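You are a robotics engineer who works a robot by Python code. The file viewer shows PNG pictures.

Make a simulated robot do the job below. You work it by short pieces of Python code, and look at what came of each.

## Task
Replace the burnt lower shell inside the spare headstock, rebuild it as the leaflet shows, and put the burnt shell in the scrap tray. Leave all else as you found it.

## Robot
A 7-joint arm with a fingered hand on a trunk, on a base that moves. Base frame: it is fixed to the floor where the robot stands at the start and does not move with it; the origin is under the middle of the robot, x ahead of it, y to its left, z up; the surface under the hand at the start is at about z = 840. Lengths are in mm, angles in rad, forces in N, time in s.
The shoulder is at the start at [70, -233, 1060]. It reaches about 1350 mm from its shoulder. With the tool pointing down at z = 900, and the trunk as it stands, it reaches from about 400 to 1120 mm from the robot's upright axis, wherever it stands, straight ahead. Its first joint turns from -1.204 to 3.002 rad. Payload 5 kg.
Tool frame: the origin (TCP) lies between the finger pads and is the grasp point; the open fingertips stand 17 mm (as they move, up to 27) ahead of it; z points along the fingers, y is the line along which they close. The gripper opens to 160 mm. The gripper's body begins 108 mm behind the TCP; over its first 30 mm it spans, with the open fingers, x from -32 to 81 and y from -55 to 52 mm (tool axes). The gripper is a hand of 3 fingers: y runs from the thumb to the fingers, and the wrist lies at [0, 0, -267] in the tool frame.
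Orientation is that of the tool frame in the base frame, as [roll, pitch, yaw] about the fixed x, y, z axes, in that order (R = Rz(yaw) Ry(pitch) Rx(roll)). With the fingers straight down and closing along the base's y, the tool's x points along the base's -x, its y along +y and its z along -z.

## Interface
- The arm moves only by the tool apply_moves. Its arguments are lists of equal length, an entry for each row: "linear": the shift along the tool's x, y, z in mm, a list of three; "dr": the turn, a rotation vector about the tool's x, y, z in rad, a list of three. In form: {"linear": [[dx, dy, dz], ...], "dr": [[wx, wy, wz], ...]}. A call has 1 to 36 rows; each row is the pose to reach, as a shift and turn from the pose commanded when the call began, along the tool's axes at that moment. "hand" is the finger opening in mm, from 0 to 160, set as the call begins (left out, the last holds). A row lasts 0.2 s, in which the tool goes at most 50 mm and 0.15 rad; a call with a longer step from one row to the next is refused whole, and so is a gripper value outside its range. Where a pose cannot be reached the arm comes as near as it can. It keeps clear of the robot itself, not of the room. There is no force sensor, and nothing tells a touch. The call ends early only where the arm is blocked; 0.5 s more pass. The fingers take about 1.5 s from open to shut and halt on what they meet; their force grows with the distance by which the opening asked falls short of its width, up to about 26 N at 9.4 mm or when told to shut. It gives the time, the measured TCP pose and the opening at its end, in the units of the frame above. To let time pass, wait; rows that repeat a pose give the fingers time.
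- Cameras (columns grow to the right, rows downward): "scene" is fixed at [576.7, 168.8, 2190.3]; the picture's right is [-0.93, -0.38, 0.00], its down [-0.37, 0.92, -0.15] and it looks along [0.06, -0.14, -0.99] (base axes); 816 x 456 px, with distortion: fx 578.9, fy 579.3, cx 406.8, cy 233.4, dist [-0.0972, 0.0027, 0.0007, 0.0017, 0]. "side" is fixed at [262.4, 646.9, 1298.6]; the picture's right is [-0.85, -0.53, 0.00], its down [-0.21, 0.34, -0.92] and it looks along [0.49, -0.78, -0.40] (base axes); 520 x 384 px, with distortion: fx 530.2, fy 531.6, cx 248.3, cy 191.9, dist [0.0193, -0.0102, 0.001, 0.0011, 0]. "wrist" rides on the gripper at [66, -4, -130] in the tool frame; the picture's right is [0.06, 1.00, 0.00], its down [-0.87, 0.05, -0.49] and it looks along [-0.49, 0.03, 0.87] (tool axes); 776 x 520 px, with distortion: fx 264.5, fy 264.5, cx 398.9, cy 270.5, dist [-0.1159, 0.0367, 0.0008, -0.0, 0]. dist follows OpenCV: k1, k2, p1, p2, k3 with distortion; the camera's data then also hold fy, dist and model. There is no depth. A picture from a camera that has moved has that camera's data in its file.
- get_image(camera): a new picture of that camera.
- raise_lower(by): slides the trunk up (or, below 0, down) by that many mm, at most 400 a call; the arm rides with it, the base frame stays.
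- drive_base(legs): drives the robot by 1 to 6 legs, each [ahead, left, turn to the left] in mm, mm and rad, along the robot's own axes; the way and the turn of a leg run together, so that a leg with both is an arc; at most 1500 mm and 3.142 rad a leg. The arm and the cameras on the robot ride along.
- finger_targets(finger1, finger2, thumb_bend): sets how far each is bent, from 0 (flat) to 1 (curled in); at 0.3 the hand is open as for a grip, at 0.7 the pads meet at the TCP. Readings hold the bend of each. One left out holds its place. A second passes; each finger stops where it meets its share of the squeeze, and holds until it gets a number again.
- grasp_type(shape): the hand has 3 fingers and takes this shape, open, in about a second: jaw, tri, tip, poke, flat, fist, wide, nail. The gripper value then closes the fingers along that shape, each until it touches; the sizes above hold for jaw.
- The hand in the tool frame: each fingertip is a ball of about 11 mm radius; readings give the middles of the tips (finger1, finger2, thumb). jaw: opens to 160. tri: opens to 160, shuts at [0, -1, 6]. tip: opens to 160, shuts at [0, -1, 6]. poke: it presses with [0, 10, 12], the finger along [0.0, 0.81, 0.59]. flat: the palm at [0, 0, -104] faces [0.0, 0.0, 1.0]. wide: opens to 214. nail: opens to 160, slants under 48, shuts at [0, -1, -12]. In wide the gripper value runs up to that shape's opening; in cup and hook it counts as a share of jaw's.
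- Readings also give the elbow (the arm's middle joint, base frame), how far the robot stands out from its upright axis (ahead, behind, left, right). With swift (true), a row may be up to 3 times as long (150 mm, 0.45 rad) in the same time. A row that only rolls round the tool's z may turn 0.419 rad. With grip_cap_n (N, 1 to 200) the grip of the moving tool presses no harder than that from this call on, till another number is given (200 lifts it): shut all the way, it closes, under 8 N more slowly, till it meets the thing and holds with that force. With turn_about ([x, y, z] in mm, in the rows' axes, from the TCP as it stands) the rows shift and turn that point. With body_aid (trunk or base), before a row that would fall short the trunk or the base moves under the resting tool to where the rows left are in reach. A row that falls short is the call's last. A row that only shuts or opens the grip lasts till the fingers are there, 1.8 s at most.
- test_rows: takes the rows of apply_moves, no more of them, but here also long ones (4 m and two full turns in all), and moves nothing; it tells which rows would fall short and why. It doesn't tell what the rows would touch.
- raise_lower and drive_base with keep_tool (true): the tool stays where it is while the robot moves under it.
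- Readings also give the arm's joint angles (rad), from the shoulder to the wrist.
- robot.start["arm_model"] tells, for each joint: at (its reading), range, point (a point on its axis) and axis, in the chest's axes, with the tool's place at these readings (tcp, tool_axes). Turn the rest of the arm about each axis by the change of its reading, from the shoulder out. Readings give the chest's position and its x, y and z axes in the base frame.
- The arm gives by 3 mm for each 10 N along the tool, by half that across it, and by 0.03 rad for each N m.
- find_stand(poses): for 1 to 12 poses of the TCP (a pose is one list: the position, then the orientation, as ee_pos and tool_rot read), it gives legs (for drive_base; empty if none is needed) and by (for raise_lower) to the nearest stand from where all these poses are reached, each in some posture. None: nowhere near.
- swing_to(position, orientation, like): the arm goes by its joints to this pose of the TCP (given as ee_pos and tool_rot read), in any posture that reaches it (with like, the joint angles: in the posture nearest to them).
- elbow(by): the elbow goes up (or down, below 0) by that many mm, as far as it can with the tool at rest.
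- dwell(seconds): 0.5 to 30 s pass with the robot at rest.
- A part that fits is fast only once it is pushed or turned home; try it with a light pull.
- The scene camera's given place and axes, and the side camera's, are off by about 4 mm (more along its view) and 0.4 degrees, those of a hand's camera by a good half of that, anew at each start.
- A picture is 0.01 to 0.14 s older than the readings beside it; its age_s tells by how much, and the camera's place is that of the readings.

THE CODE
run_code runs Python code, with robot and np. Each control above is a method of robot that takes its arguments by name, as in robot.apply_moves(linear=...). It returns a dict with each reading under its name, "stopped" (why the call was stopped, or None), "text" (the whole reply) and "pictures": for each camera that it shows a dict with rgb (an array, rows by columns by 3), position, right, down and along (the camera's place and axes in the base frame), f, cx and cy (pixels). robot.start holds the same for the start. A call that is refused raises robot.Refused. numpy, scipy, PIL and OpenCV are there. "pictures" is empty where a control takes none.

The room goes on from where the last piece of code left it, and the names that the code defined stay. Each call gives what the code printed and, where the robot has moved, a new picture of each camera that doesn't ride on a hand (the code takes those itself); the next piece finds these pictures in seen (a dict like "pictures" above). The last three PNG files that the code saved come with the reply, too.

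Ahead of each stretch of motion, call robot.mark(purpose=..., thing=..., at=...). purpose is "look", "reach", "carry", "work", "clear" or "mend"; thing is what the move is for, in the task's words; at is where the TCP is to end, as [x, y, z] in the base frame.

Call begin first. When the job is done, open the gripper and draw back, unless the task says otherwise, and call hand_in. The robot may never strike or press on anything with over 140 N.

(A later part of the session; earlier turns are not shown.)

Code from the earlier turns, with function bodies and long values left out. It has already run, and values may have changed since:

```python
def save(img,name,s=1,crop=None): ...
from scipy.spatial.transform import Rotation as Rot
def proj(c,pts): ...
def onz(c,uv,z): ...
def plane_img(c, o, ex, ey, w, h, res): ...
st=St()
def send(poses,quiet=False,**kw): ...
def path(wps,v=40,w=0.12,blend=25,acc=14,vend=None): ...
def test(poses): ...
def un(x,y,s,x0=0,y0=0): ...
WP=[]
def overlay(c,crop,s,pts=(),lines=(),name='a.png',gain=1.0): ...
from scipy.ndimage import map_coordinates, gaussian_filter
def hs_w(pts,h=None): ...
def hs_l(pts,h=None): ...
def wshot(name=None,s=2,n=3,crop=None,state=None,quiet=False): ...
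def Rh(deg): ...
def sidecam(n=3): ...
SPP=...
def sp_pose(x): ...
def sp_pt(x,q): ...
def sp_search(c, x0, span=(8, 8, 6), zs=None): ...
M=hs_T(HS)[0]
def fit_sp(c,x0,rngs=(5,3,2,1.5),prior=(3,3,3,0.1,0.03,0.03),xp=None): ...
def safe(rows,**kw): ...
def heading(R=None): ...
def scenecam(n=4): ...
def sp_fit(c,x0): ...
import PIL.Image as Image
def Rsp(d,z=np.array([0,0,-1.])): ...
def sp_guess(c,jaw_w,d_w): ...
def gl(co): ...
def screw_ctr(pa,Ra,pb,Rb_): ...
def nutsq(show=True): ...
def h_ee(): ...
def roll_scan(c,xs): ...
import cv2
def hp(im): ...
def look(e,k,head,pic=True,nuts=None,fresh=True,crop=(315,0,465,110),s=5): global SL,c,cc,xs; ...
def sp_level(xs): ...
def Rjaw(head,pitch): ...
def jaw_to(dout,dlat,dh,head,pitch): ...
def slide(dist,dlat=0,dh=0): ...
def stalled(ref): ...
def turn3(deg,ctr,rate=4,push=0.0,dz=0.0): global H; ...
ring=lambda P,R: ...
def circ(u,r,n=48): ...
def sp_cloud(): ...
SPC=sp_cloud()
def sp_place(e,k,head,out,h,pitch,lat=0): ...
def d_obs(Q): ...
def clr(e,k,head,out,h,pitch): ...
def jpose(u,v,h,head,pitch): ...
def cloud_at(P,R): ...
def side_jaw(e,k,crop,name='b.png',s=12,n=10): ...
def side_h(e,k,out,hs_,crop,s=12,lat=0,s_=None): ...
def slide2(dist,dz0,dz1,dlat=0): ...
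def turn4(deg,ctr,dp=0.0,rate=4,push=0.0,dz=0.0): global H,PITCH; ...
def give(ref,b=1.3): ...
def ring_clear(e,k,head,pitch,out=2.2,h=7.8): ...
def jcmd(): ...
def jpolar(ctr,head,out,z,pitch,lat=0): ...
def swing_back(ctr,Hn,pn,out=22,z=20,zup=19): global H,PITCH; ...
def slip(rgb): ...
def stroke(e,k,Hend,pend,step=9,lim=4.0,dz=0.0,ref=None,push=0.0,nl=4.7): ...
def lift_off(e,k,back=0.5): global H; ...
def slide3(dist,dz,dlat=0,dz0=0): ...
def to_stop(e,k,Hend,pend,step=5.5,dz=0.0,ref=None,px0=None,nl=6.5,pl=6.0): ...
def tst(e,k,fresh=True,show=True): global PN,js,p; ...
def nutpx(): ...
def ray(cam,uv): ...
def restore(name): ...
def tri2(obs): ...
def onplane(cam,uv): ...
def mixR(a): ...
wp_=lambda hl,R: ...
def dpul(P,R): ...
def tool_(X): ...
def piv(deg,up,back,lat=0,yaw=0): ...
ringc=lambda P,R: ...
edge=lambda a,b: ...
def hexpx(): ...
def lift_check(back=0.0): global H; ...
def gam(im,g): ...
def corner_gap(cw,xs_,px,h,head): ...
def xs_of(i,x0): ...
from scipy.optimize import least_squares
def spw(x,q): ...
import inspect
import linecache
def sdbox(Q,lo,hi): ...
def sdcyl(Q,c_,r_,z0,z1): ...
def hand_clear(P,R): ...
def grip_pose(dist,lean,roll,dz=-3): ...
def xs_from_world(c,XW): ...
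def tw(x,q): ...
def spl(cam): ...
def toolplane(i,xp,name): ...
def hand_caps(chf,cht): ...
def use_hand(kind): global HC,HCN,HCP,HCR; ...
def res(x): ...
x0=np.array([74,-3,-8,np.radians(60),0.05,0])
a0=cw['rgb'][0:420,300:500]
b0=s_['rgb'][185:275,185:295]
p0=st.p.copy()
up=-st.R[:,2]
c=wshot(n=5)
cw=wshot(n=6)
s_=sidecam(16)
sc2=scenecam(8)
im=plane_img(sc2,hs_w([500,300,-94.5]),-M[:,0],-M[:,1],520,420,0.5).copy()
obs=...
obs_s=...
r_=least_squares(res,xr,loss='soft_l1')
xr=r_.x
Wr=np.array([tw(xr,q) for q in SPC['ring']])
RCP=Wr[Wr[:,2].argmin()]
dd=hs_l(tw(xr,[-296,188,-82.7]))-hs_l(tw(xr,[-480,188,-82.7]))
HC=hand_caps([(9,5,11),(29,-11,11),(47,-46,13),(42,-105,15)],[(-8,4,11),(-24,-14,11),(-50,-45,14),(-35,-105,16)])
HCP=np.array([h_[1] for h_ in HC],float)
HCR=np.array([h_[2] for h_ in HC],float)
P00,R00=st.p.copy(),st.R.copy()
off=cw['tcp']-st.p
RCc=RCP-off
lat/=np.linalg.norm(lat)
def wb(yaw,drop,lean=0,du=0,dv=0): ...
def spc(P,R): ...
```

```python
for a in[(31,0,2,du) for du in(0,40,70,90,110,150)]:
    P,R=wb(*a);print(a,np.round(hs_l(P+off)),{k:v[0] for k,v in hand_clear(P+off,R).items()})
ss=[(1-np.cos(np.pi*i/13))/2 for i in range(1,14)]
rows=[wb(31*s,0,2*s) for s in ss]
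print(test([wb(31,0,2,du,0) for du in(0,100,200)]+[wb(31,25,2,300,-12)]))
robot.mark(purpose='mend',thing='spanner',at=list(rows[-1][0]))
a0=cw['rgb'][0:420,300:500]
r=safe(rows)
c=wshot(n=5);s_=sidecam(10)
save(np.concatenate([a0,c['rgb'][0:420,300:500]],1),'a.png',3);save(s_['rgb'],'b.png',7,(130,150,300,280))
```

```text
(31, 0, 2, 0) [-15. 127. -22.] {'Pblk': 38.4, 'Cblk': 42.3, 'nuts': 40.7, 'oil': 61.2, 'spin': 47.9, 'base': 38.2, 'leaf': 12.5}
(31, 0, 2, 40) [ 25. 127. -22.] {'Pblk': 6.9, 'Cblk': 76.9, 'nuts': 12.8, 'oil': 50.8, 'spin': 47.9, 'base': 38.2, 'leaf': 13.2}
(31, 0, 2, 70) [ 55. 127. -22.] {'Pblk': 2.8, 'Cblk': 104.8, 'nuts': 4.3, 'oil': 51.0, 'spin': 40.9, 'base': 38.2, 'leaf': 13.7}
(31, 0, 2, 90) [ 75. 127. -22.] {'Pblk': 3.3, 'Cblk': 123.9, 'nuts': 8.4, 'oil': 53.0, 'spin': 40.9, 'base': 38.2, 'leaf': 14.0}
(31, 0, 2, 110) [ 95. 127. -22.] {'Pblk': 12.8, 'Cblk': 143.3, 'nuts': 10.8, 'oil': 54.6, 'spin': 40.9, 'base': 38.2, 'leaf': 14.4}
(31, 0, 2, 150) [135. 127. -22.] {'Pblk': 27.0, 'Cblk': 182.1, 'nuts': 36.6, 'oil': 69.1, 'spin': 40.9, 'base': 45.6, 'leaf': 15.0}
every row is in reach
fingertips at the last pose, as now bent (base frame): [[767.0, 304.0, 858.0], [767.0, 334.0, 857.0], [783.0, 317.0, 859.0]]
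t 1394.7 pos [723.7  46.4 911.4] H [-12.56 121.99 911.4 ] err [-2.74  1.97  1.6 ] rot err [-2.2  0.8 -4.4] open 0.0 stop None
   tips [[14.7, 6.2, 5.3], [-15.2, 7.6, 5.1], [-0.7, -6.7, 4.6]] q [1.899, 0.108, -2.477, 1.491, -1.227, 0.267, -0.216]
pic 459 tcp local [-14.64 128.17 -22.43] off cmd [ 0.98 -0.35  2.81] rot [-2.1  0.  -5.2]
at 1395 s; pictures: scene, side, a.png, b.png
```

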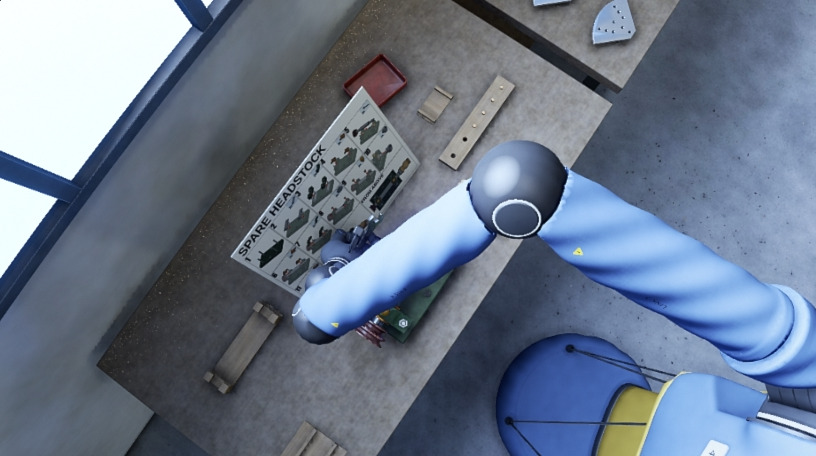

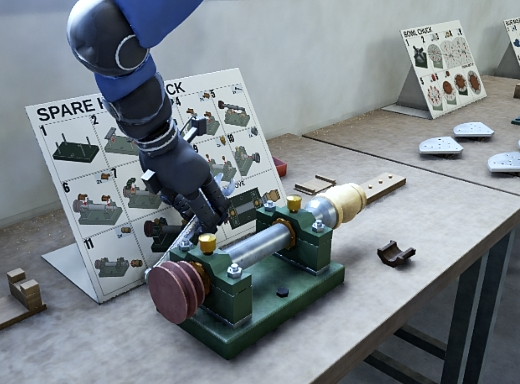

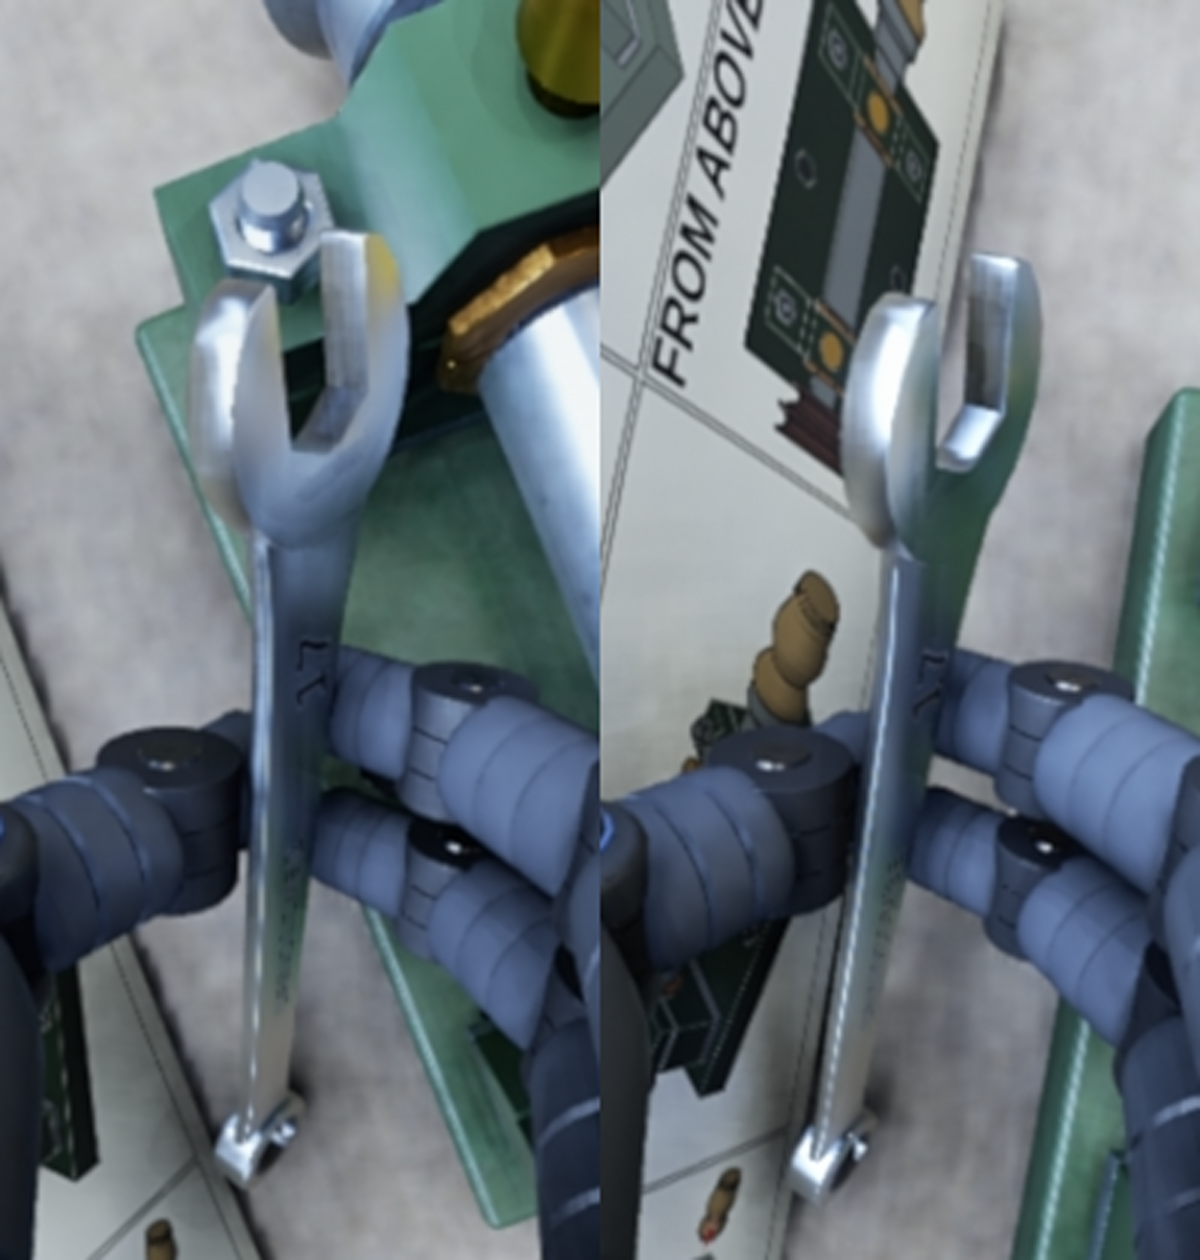

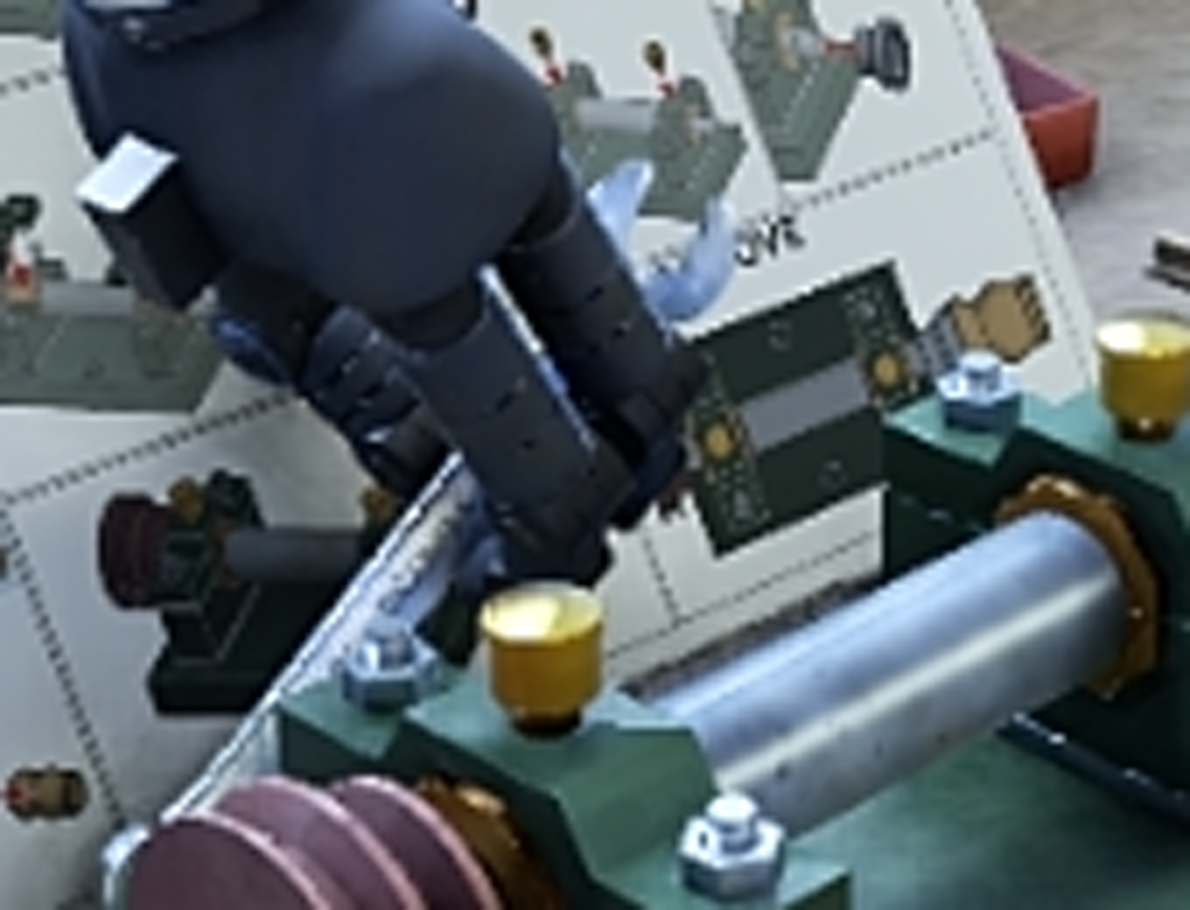

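```python
a0=c['rgb'][0:420,300:500]
rows=path([(*wb(31,0,2,50,0),9)],v=9,acc=2.5)
robot.mark(purpose='mend',thing='spanner',at=list(wb(31,25,2,300,-12)[0]))
r=safe(rows)
c=wshot(n=5);s_=sidecam(10)
save(np.concatenate([a0,c['rgb'][0:420,300:500]],1),'a.png',3);save(s_['rgb'],'b.png',6,(70,150,280,320))
```

```text
t 1396.9 pos [736.   93.1 910. ] H [ 35.69 123.79 910.  ] err [-1.18 -0.16  0.2 ] rot err [ 0.8  0.5 -4.4] open 0.0 stop None
   tips [[14.7, 6.2, 5.3], [-15.2, 7.6, 5.1], [-0.7, -6.7, 4.6]] q [1.873, 0.042, -2.45, 1.415, -1.257, 0.302, -0.216]
pic 460 tcp local [ 35.55 127.93 -23.25] off cmd [ 1.17 -0.59  2.  ] rot [ 1.2  1.8 -7.7]
at 1397 s; pictures: scene, side, a.png, b.png
```

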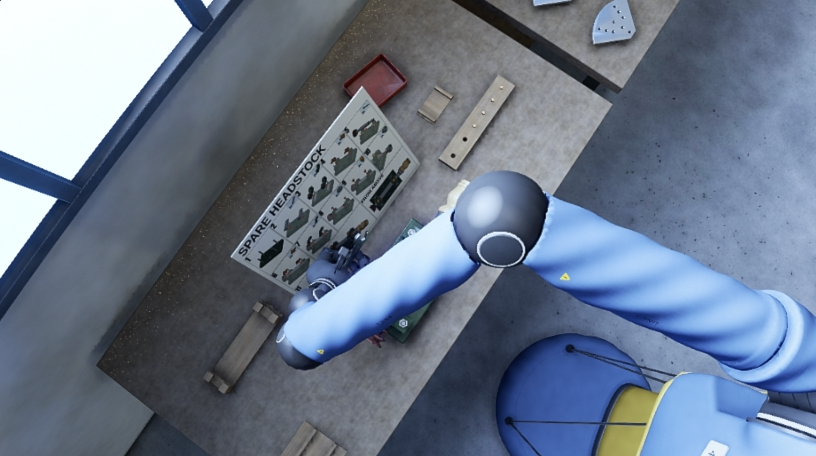

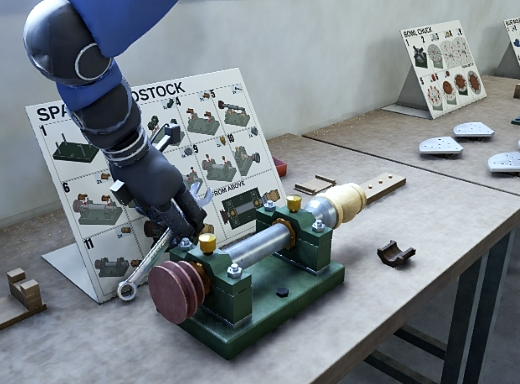

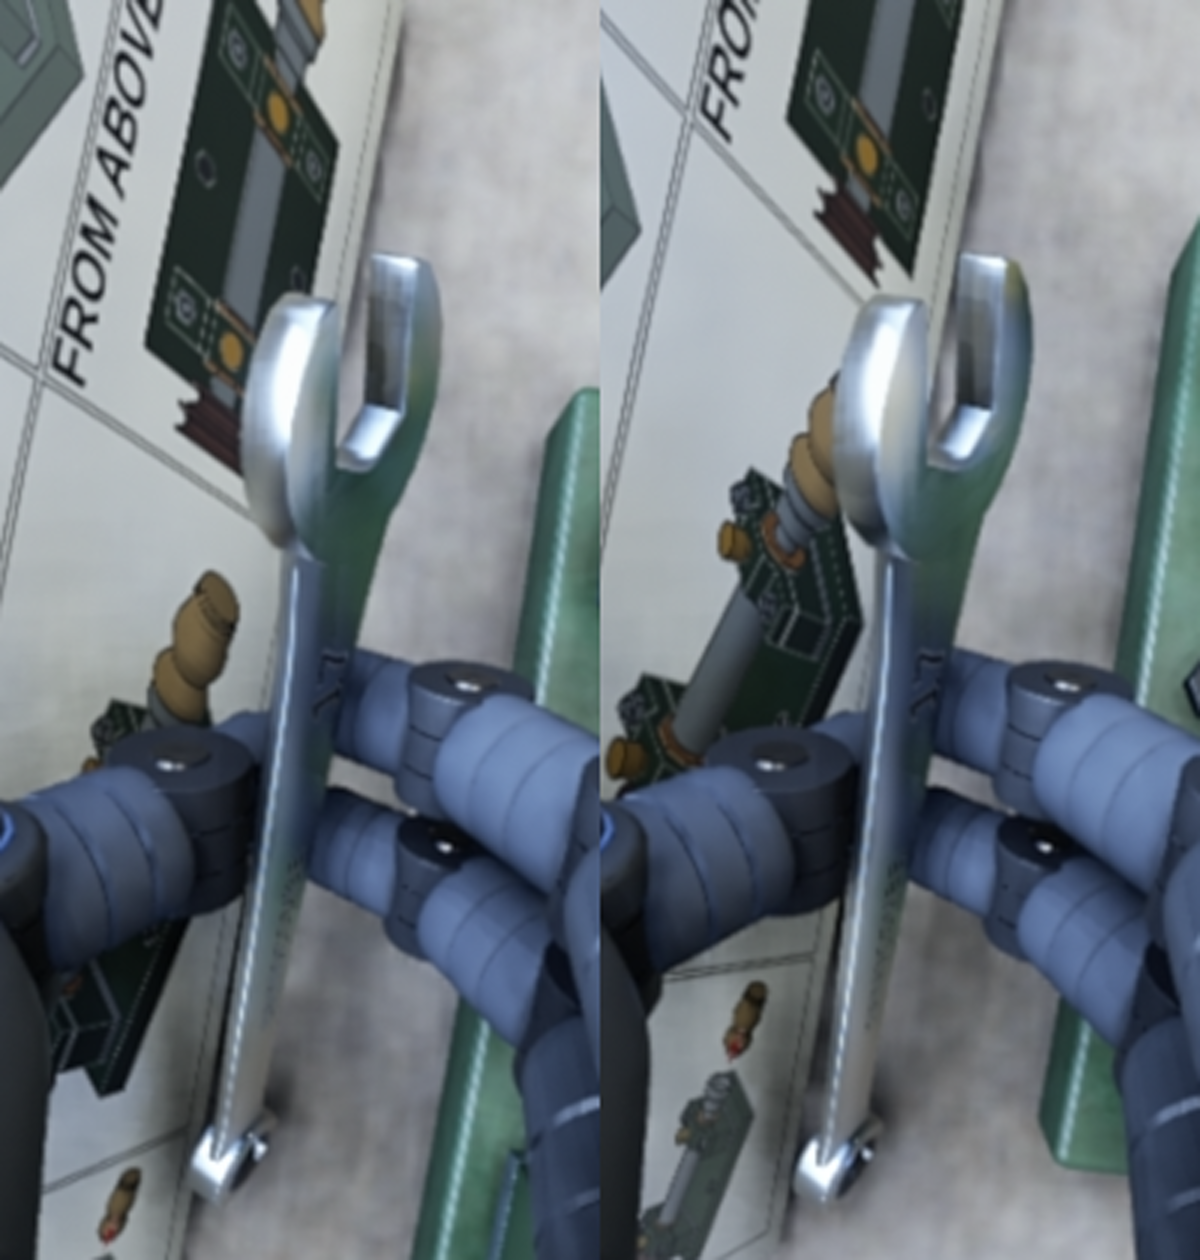

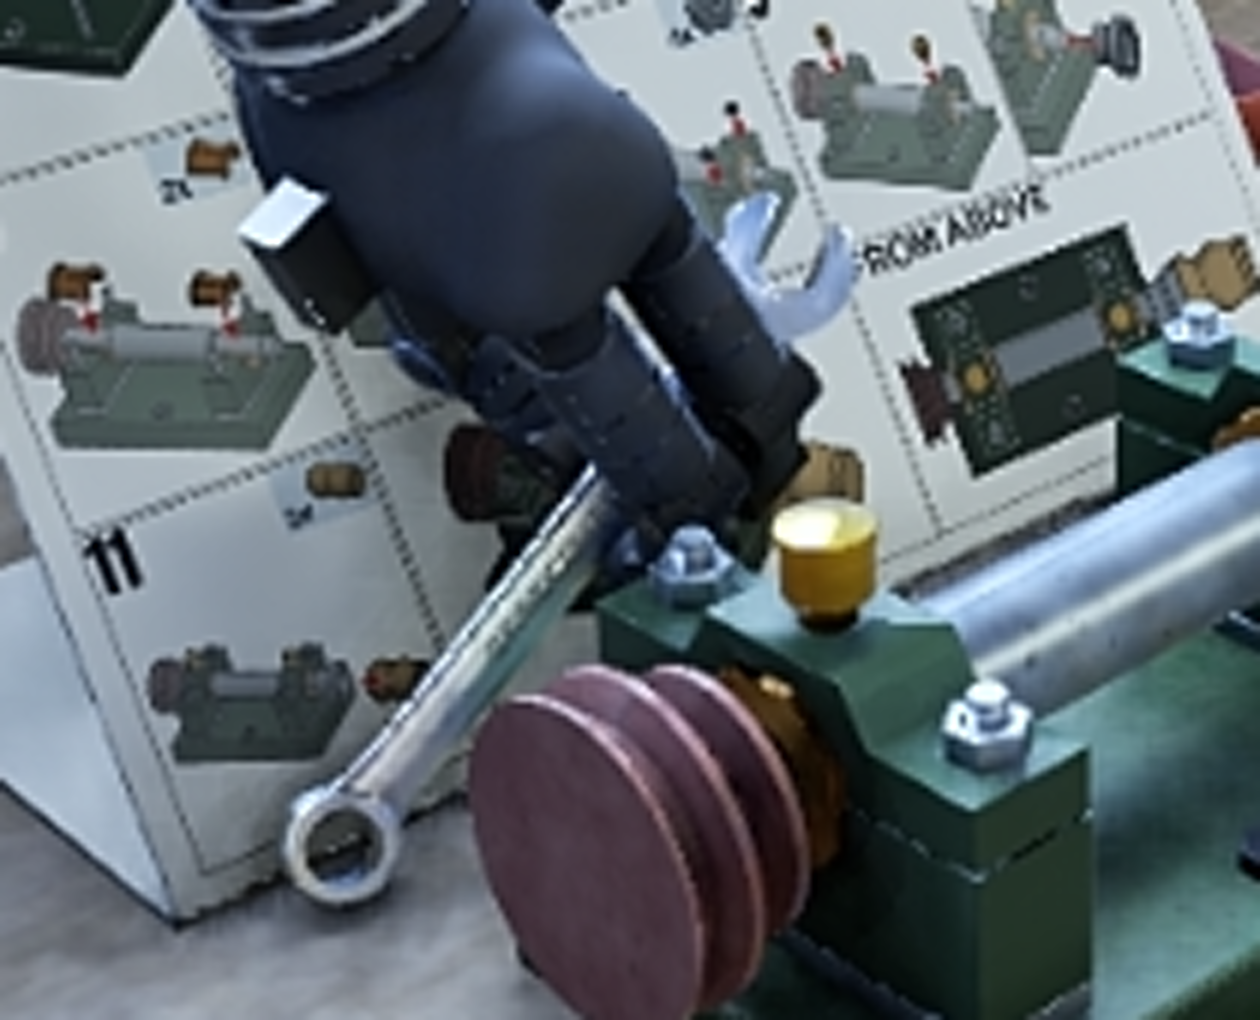

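```python
def lowest(P,R): return ((P+off+HCP@R.T)[:,2]-HCR).min()
for dr_ in(22,24,26,28): P,R=wb(38,dr_,3,335,-24);print(dr_,np.round(hs_l(P+off)),round(lowest(P,R),1),round(np.degrees(np.arcsin(R[2,0])),1))
DR=max(d_ for d_ in np.arange(20,30,.25) if lowest(*wb(38,d_,3,335,-24))>840.5);print(DR)
wps=[(*wb(31,0,2,175,0),13),(*wb(33,4,2,235,-5),13),(*wb(36,15,2.5,295,-16),11),(*wb(38,DR,3,335,-24),8)]
rows=path(wps,v=13,acc=2.5,blend=25,w=0.04)
print(len(rows),[min(v[0] for v in hand_clear(P+off,R).values()) for P,R in rows])
a0=c['rgb'][0:420,300:500]
r=safe(rows)
c=wshot(n=5);s_=sidecam(10)
save(np.concatenate([a0,c['rgb'][0:420,300:500]],1),'a.png',3);save(s_['rgb'],'b.png',5,(0,180,250,384))
```

```text
22 [301. 120. -64.] 853.1 7.0
24 [300. 120. -68.] 849.5 5.0
26 [299. 120. -72.] 845.9 3.0
28 [298. 121. -76.] 842.3 1.0
28.75
29 [2.8, 2.8, 2.8, 2.8, 2.8, 6.0, 11.0, 14.5, 14.8, 15.0, 15.2, 17.7, 22.9, 27.8, 32.1, 38.0, 37.0, 35.9, 34.7, 33.6, 32.7, 32.2, 31.9, 31.8, 31.4, 31.3, 31.4, 31.6, 31.6]
t 1402.9 pos [785.7 351.9 858.4] H [299.1  115.78 858.4 ] err [-1.43  0.03  4.62] rot err [-2.6 -2.6 -4.9] open 0.0 stop None
   tips [[14.7, 6.2, 5.3], [-15.2, 7.6, 5.1], [-0.7, -6.7, 4.6]] q [1.681, -0.009, -2.143, 1.162, -1.068, 0.271, -0.342]
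pic 461 tcp local [297.45 120.97 -77.08] off cmd [-0.24 -0.81  4.19] rot [-4.5 -2.4 -2.5]
at 1403 s; pictures: scene, side, a.png, b.png
```

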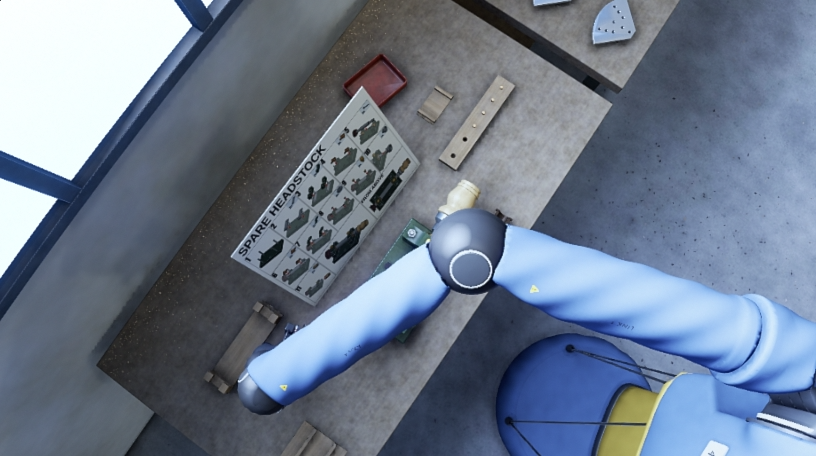

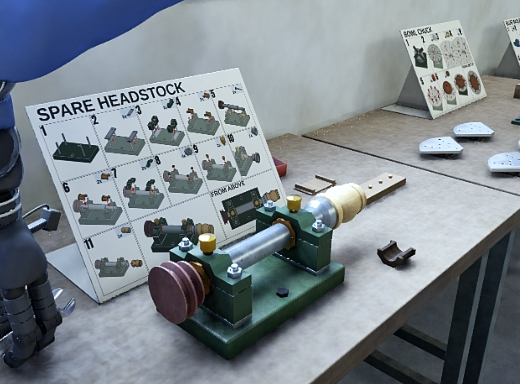

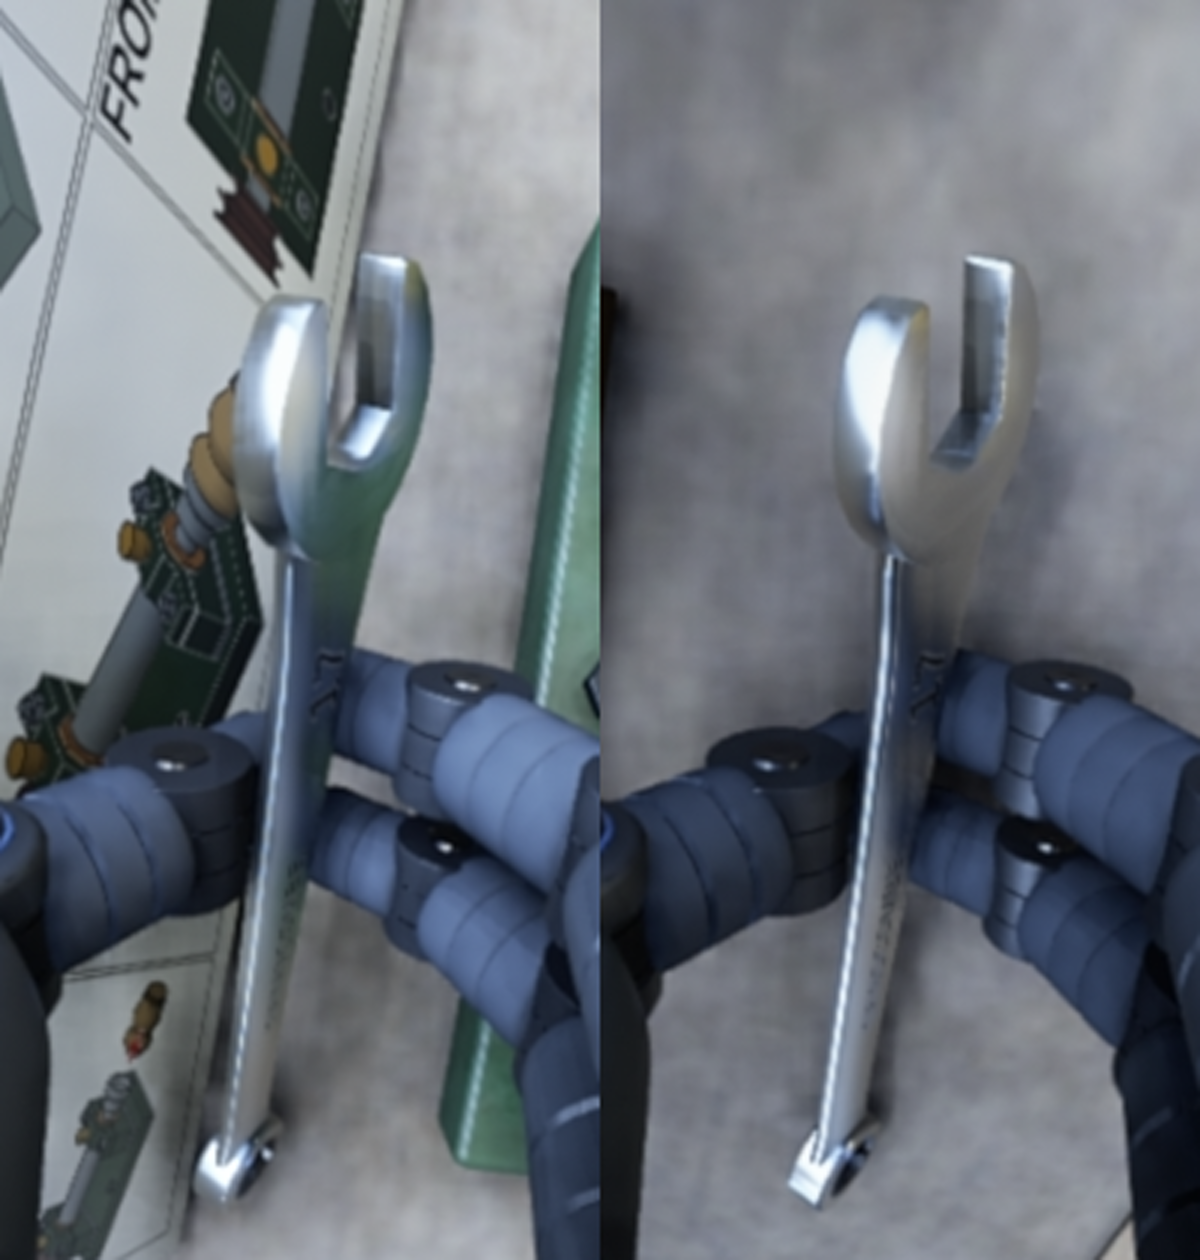

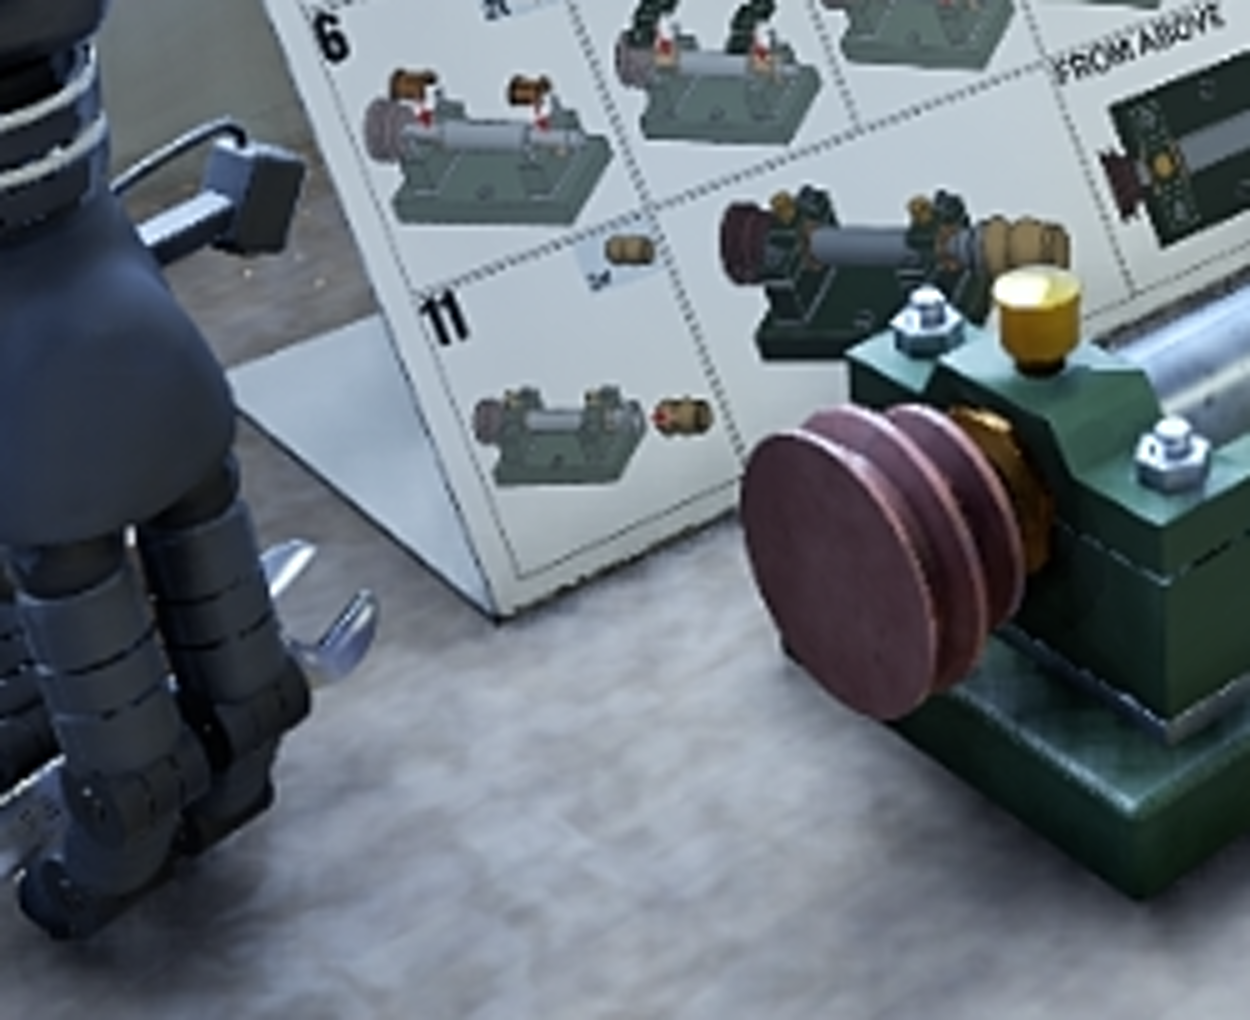

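```python
p0=st.p.copy();R0=st.R.copy()
r=send([(p0,R0)]*2,hand=9,quiet=True)
r=send([(p0+R0@np.array([0,y_,0]),R0) for y_ in(-1,-3,-5,-6)],hand=40,quiet=True)
c=wshot(n=3);a0=c['rgb'][0:420,280:520]
RGn=Rh(heading()-3);HV=st.p+[0,0,66]-RGn[:,0]*24
robot.mark(purpose='mend',thing='spanner',at=list(HV))
r=safe(path([(st.p+[0,0,25],RGn,14),(HV,RGn,18)],v=16,acc=8,blend=10))
c=wshot(n=4);a1=c['rgb'][0:420,280:520]
save(np.concatenate([a0,a1],1),'a.png',3)
```

```text
pic 462 tcp local [300.13 127.17 -73.41] off cmd [ 1.19 -0.47  7.6 ] rot [-3.1 11.9 -1. ]
t 1408.2 pos [793.3 376.1 920.7] H [324.38 117.91 920.7 ] err [-1.22  0.3   0.66] rot err [-8.  -0.1 -2.7] open 40.6 stop None
   tips [[15.1, 30.7, 5.7], [-15.2, 30.3, 6.6], [0.0, -32.2, 5.0]] q [1.73, -0.052, -2.103, 1.087, -1.159, 0.377, -0.339]
pic 463 tcp local [324.14 123.46 -12.04] off cmd [ 1.5  -0.41  2.97] rot [-7.5 -0.7 -3. ]
at 1408 s; pictures: scene, side, a.png
```

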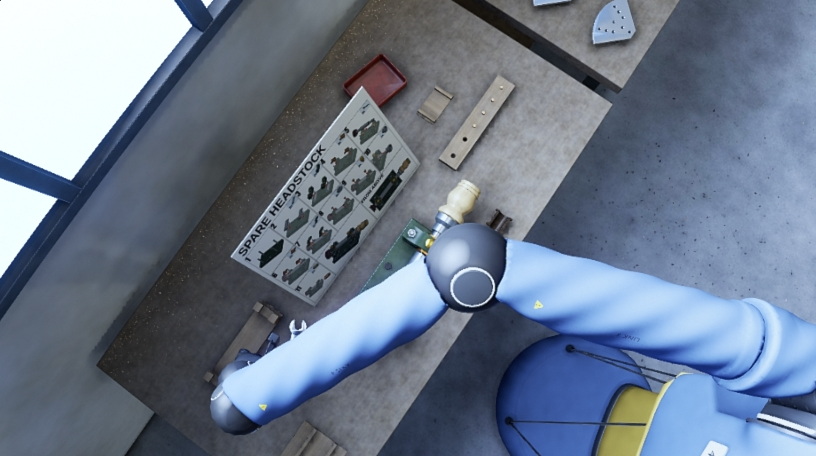

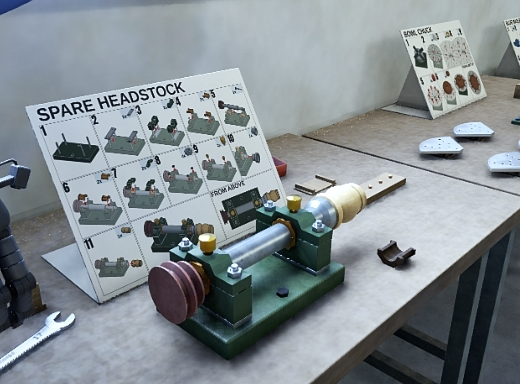

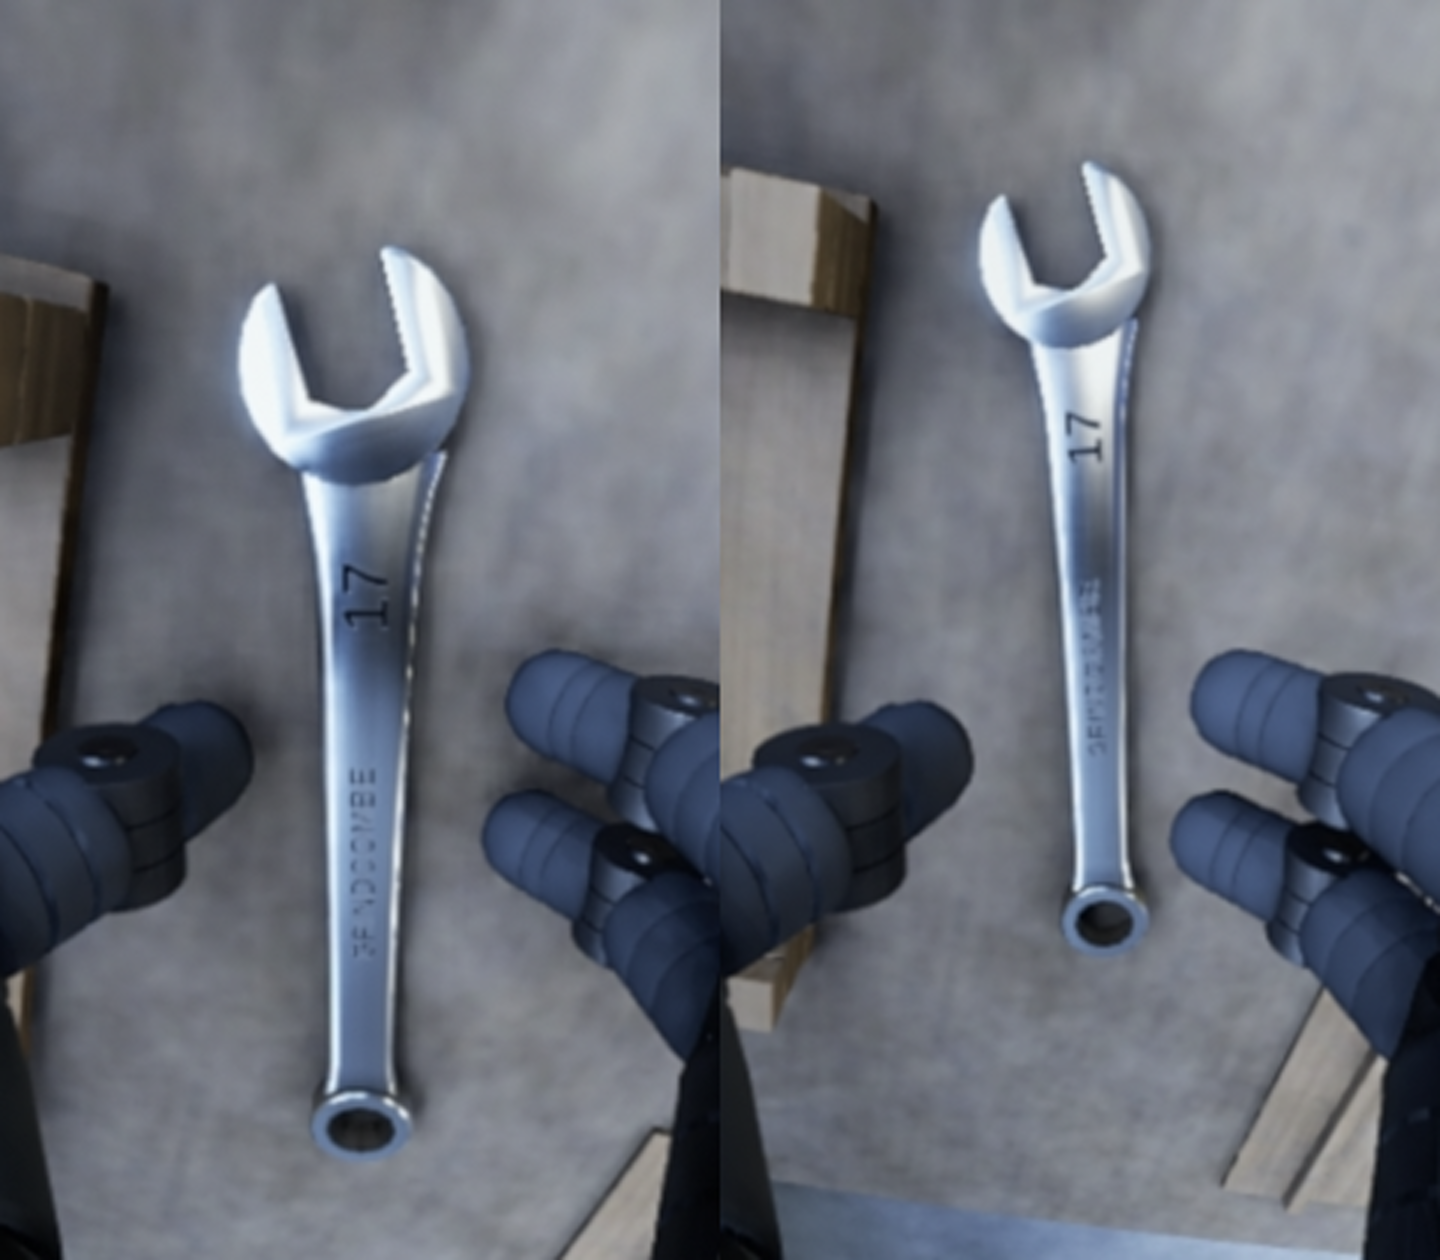

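```python
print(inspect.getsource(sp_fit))
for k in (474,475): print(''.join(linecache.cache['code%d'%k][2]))
c['sm']=[gaussian_filter(c['rgb'][...,k_].astype(float),0.5) for k_ in range(3)]
rw=onz(c,un(1106-720,922,3,280,0),847);hd_=onz(c,un(1062-720,245,3,280,0),844.5)
d=hd_-rw;d[2]=0;print(np.linalg.norm(d));d/=np.linalg.norm(d);jw=rw+d*184;jw[2]=841.5
x0=sp_guess(c,jw,d);print(x0[:3],np.degrees(x0[3:]))
x1=sp_search(c,x0,(8,8,2))
x_,uv,ln,md=fit_sp(c,x1,rngs=(2.5,2,1.5),prior=(3,3,2,0.01,0.01,0.04));print(x_[:3],np.degrees(x_[3:]),md,sp_pt(x_,[-480+x_[0],188,-82.7]))
overlay(c,(280,0,520,400),2,pts=[uv],lines=ln,name='sp.png')
Rs,ts=sp_pose(x_);jw=c['tcp']+c['R']@ts;d=c['R']@Rs[:,0];d[2]=0;d/=np.linalg.norm(d);print(hs_l(jw),jw[2])
Rg=Rot.from_euler('z',np.radians(-0.8)).as_matrix()@Rsp(d)
PG=jw-Rg@np.array([97.5,-3.9,0])-(c['tcp']-st.p)*[.5,.5,0]-np.array([-1.6,1.3,0])*.5;PG[2]=838.8;print(hs_l(PG),heading(Rg),hs_l(st.p))
print('thumb joints',hs_l(PG+Rg@np.array([0,-59,-19])),hs_l(PG+Rg@np.array([0,-82,-53])))
```

```text
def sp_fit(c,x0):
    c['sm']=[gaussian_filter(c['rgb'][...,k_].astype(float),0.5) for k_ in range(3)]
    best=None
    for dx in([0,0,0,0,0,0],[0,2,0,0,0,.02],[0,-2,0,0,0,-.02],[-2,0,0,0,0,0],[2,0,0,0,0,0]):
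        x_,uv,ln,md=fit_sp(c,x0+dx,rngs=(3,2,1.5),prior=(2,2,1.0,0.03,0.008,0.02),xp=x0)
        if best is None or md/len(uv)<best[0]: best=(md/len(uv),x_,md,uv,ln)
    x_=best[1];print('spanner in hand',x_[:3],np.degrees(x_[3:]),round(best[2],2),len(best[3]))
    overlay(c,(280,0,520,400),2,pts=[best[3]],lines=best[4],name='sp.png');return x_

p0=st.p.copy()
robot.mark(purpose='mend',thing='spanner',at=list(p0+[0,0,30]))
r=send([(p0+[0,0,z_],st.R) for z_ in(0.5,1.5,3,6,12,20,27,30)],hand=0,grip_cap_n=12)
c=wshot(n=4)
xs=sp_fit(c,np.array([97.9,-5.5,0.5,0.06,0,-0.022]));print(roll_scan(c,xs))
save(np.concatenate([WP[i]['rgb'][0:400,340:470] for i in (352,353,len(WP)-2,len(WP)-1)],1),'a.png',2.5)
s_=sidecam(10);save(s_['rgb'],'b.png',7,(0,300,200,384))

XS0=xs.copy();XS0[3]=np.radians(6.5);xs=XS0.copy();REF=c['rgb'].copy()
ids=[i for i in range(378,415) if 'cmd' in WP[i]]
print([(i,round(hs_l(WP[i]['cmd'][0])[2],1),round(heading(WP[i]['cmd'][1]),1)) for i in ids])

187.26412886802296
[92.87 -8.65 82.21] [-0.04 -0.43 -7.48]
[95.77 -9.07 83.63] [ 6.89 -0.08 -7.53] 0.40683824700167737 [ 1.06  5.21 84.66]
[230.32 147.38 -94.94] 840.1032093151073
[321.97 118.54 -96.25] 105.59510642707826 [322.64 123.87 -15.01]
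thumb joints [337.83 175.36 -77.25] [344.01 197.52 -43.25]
at 1408 s; pictures: sp.png
```

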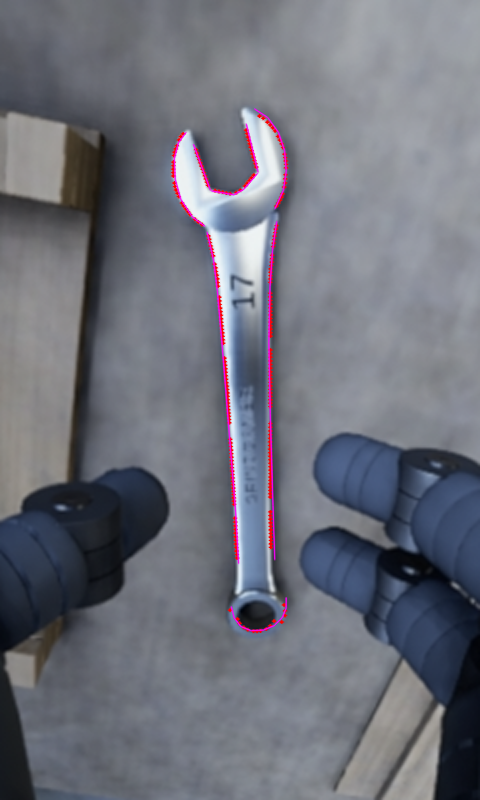

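```python
st.last=robot.grasp_type(shape='nail')
robot.mark(purpose='mend',thing='spanner',at=list(PG))
r=safe(path([(PG+[0,0,55],Rg,6),(PG+[0,0,14],Rg,11)],v=6,acc=5,blend=3),hand=28,grip_cap_n=5)
c=wshot(n=4)
x_=sp_fit(c,np.array([97.5,-3.9,12.5,0.02,0,-0.014]));print(sp_pt(x_,[-480+x_[0],188,-82.7]))
```

```text
t 1411.6 pos [788.2 376.1 854.5] H [323.26 112.93 854.5 ] err [-0.98 -0.19  1.7 ] rot err [ 1.  -0.5 -3. ] open 30.6 stop None
   tips [[14.2, 25.6, -12.3], [-15.5, 25.2, -12.6], [0.2, -27.9, -13.2]] q [1.66, -0.063, -2.143, 1.065, -1.091, 0.342, -0.44]
pic 464 tcp local [322.58 117.99 -80.71] off cmd [ 0.61 -0.55  1.54] rot [-0.8 -2.  -2.8]
spanner in hand [96.85 -2.79 12.95] [ 1.36  0.38 -0.47] 0.38 340
[ 0.02 -0.21 13.85]
at 1412 s; pictures: scene, side, sp.png
```

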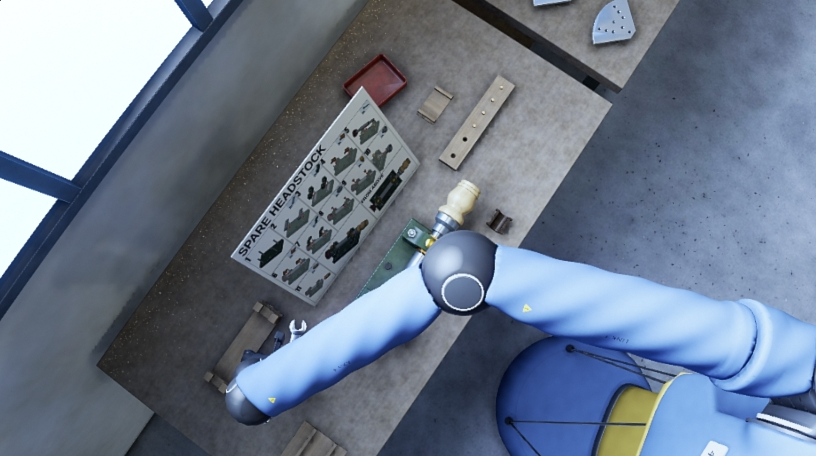

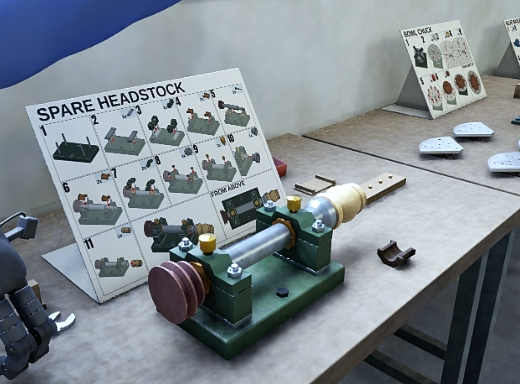

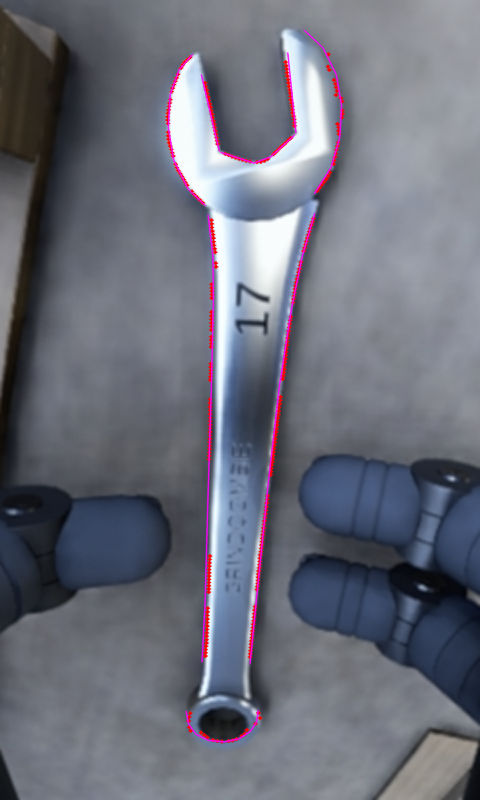

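```python
P=st.p+st.R@np.array([-0.8,0.8,0]);P[2]=835.8
Rn=Rot.from_euler('z',np.radians(-0.4)).as_matrix()@st.R
r=send(path([(P+[0,0,6],Rn,6),(P,Rn,3)],v=6,acc=4,blend=2),hand=26,grip_cap_n=5)
c=wshot(n=4)
x_=sp_fit(c,np.array([98,-4,-1.0,0.034,0,-0.015]))
P=st.p.copy();P[2]-=0.8
r=send([(P,st.R)]*3,hand=0,grip_cap_n=5)
c=wshot(n=4)
x_=sp_fit(c,np.array([98,-4.5,-1.0,0.034,0,-0.02]))
print([(i,WP[i]['tips'],round(WP[i]['tcp'][2]-WP[i]['cmd'][0][2],1)) for i in (426,427,428)])
save(np.concatenate([WP[i]['rgb'][200:400,340:460] for i in (427,428,len(WP)-2,len(WP)-1)],1),'a.png',3.3)
```

```text
t 1412.9 pos [786.3 378.7 838.7] H [325.39 110.51 838.7 ] err [-2.03  1.66  2.9 ] rot err [-1.   0.5  4. ] open 26.5 stop None
   tips [[14.8, 23.6, -12.1], [-14.6, 24.2, -12.8], [0.3, -24.7, -12.6]] q [1.644, -0.072, -2.164, 1.054, -1.068, 0.342, -0.433]
pic 465 tcp local [323.76 117.31 -94.74] off cmd [ 1.24 -0.24  4.5 ] rot [ 0.1 -0.5  4.4]
spanner in hand [97.77 -3.89  0.77] [ 2.85  0.25 -0.74] 0.42 372
t 1414.0 pos [786.1 377.9 838.6] H [324.56 110.49 838.6 ] err [-2.23  0.86  3.6 ] rot err [-1.   0.5  4. ] open 14.5 stop None
   tips [[14.3, 13.6, -11.8], [-15.0, 17.8, -12.1], [-0.3, -22.1, -13.4]] q [1.642, -0.072, -2.164, 1.052, -1.068, 0.34, -0.433]
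pic 466 tcp local [323.55 117.03 -95.27] off cmd [ 1.03 -0.52  4.77] rot [-0.3 -0.9  3.9]
spanner in hand [98.46 -6.22 -1.01] [ 4.37 -0.36 -1.82] 0.36 345
[(426, [[14.6, 22.1, -12.9], [-14.9, 23.9, -11.6], [0.3, -25.5, -12.7]], np.float64(3.3)), (427, [[16.1, 16.0, -12.2], [-14.1, 14.1, -11.9], [0.1, -21.0, -14.7]], np.float64(4.2)), (428, [[14.2, 15.7, -10.6], [-14.5, 13.7, -11.5], [-0.4, -18.3, -12.8]], np.float64(2.6))]
at 1414 s; pictures: scene, side, sp.png, a.png
```

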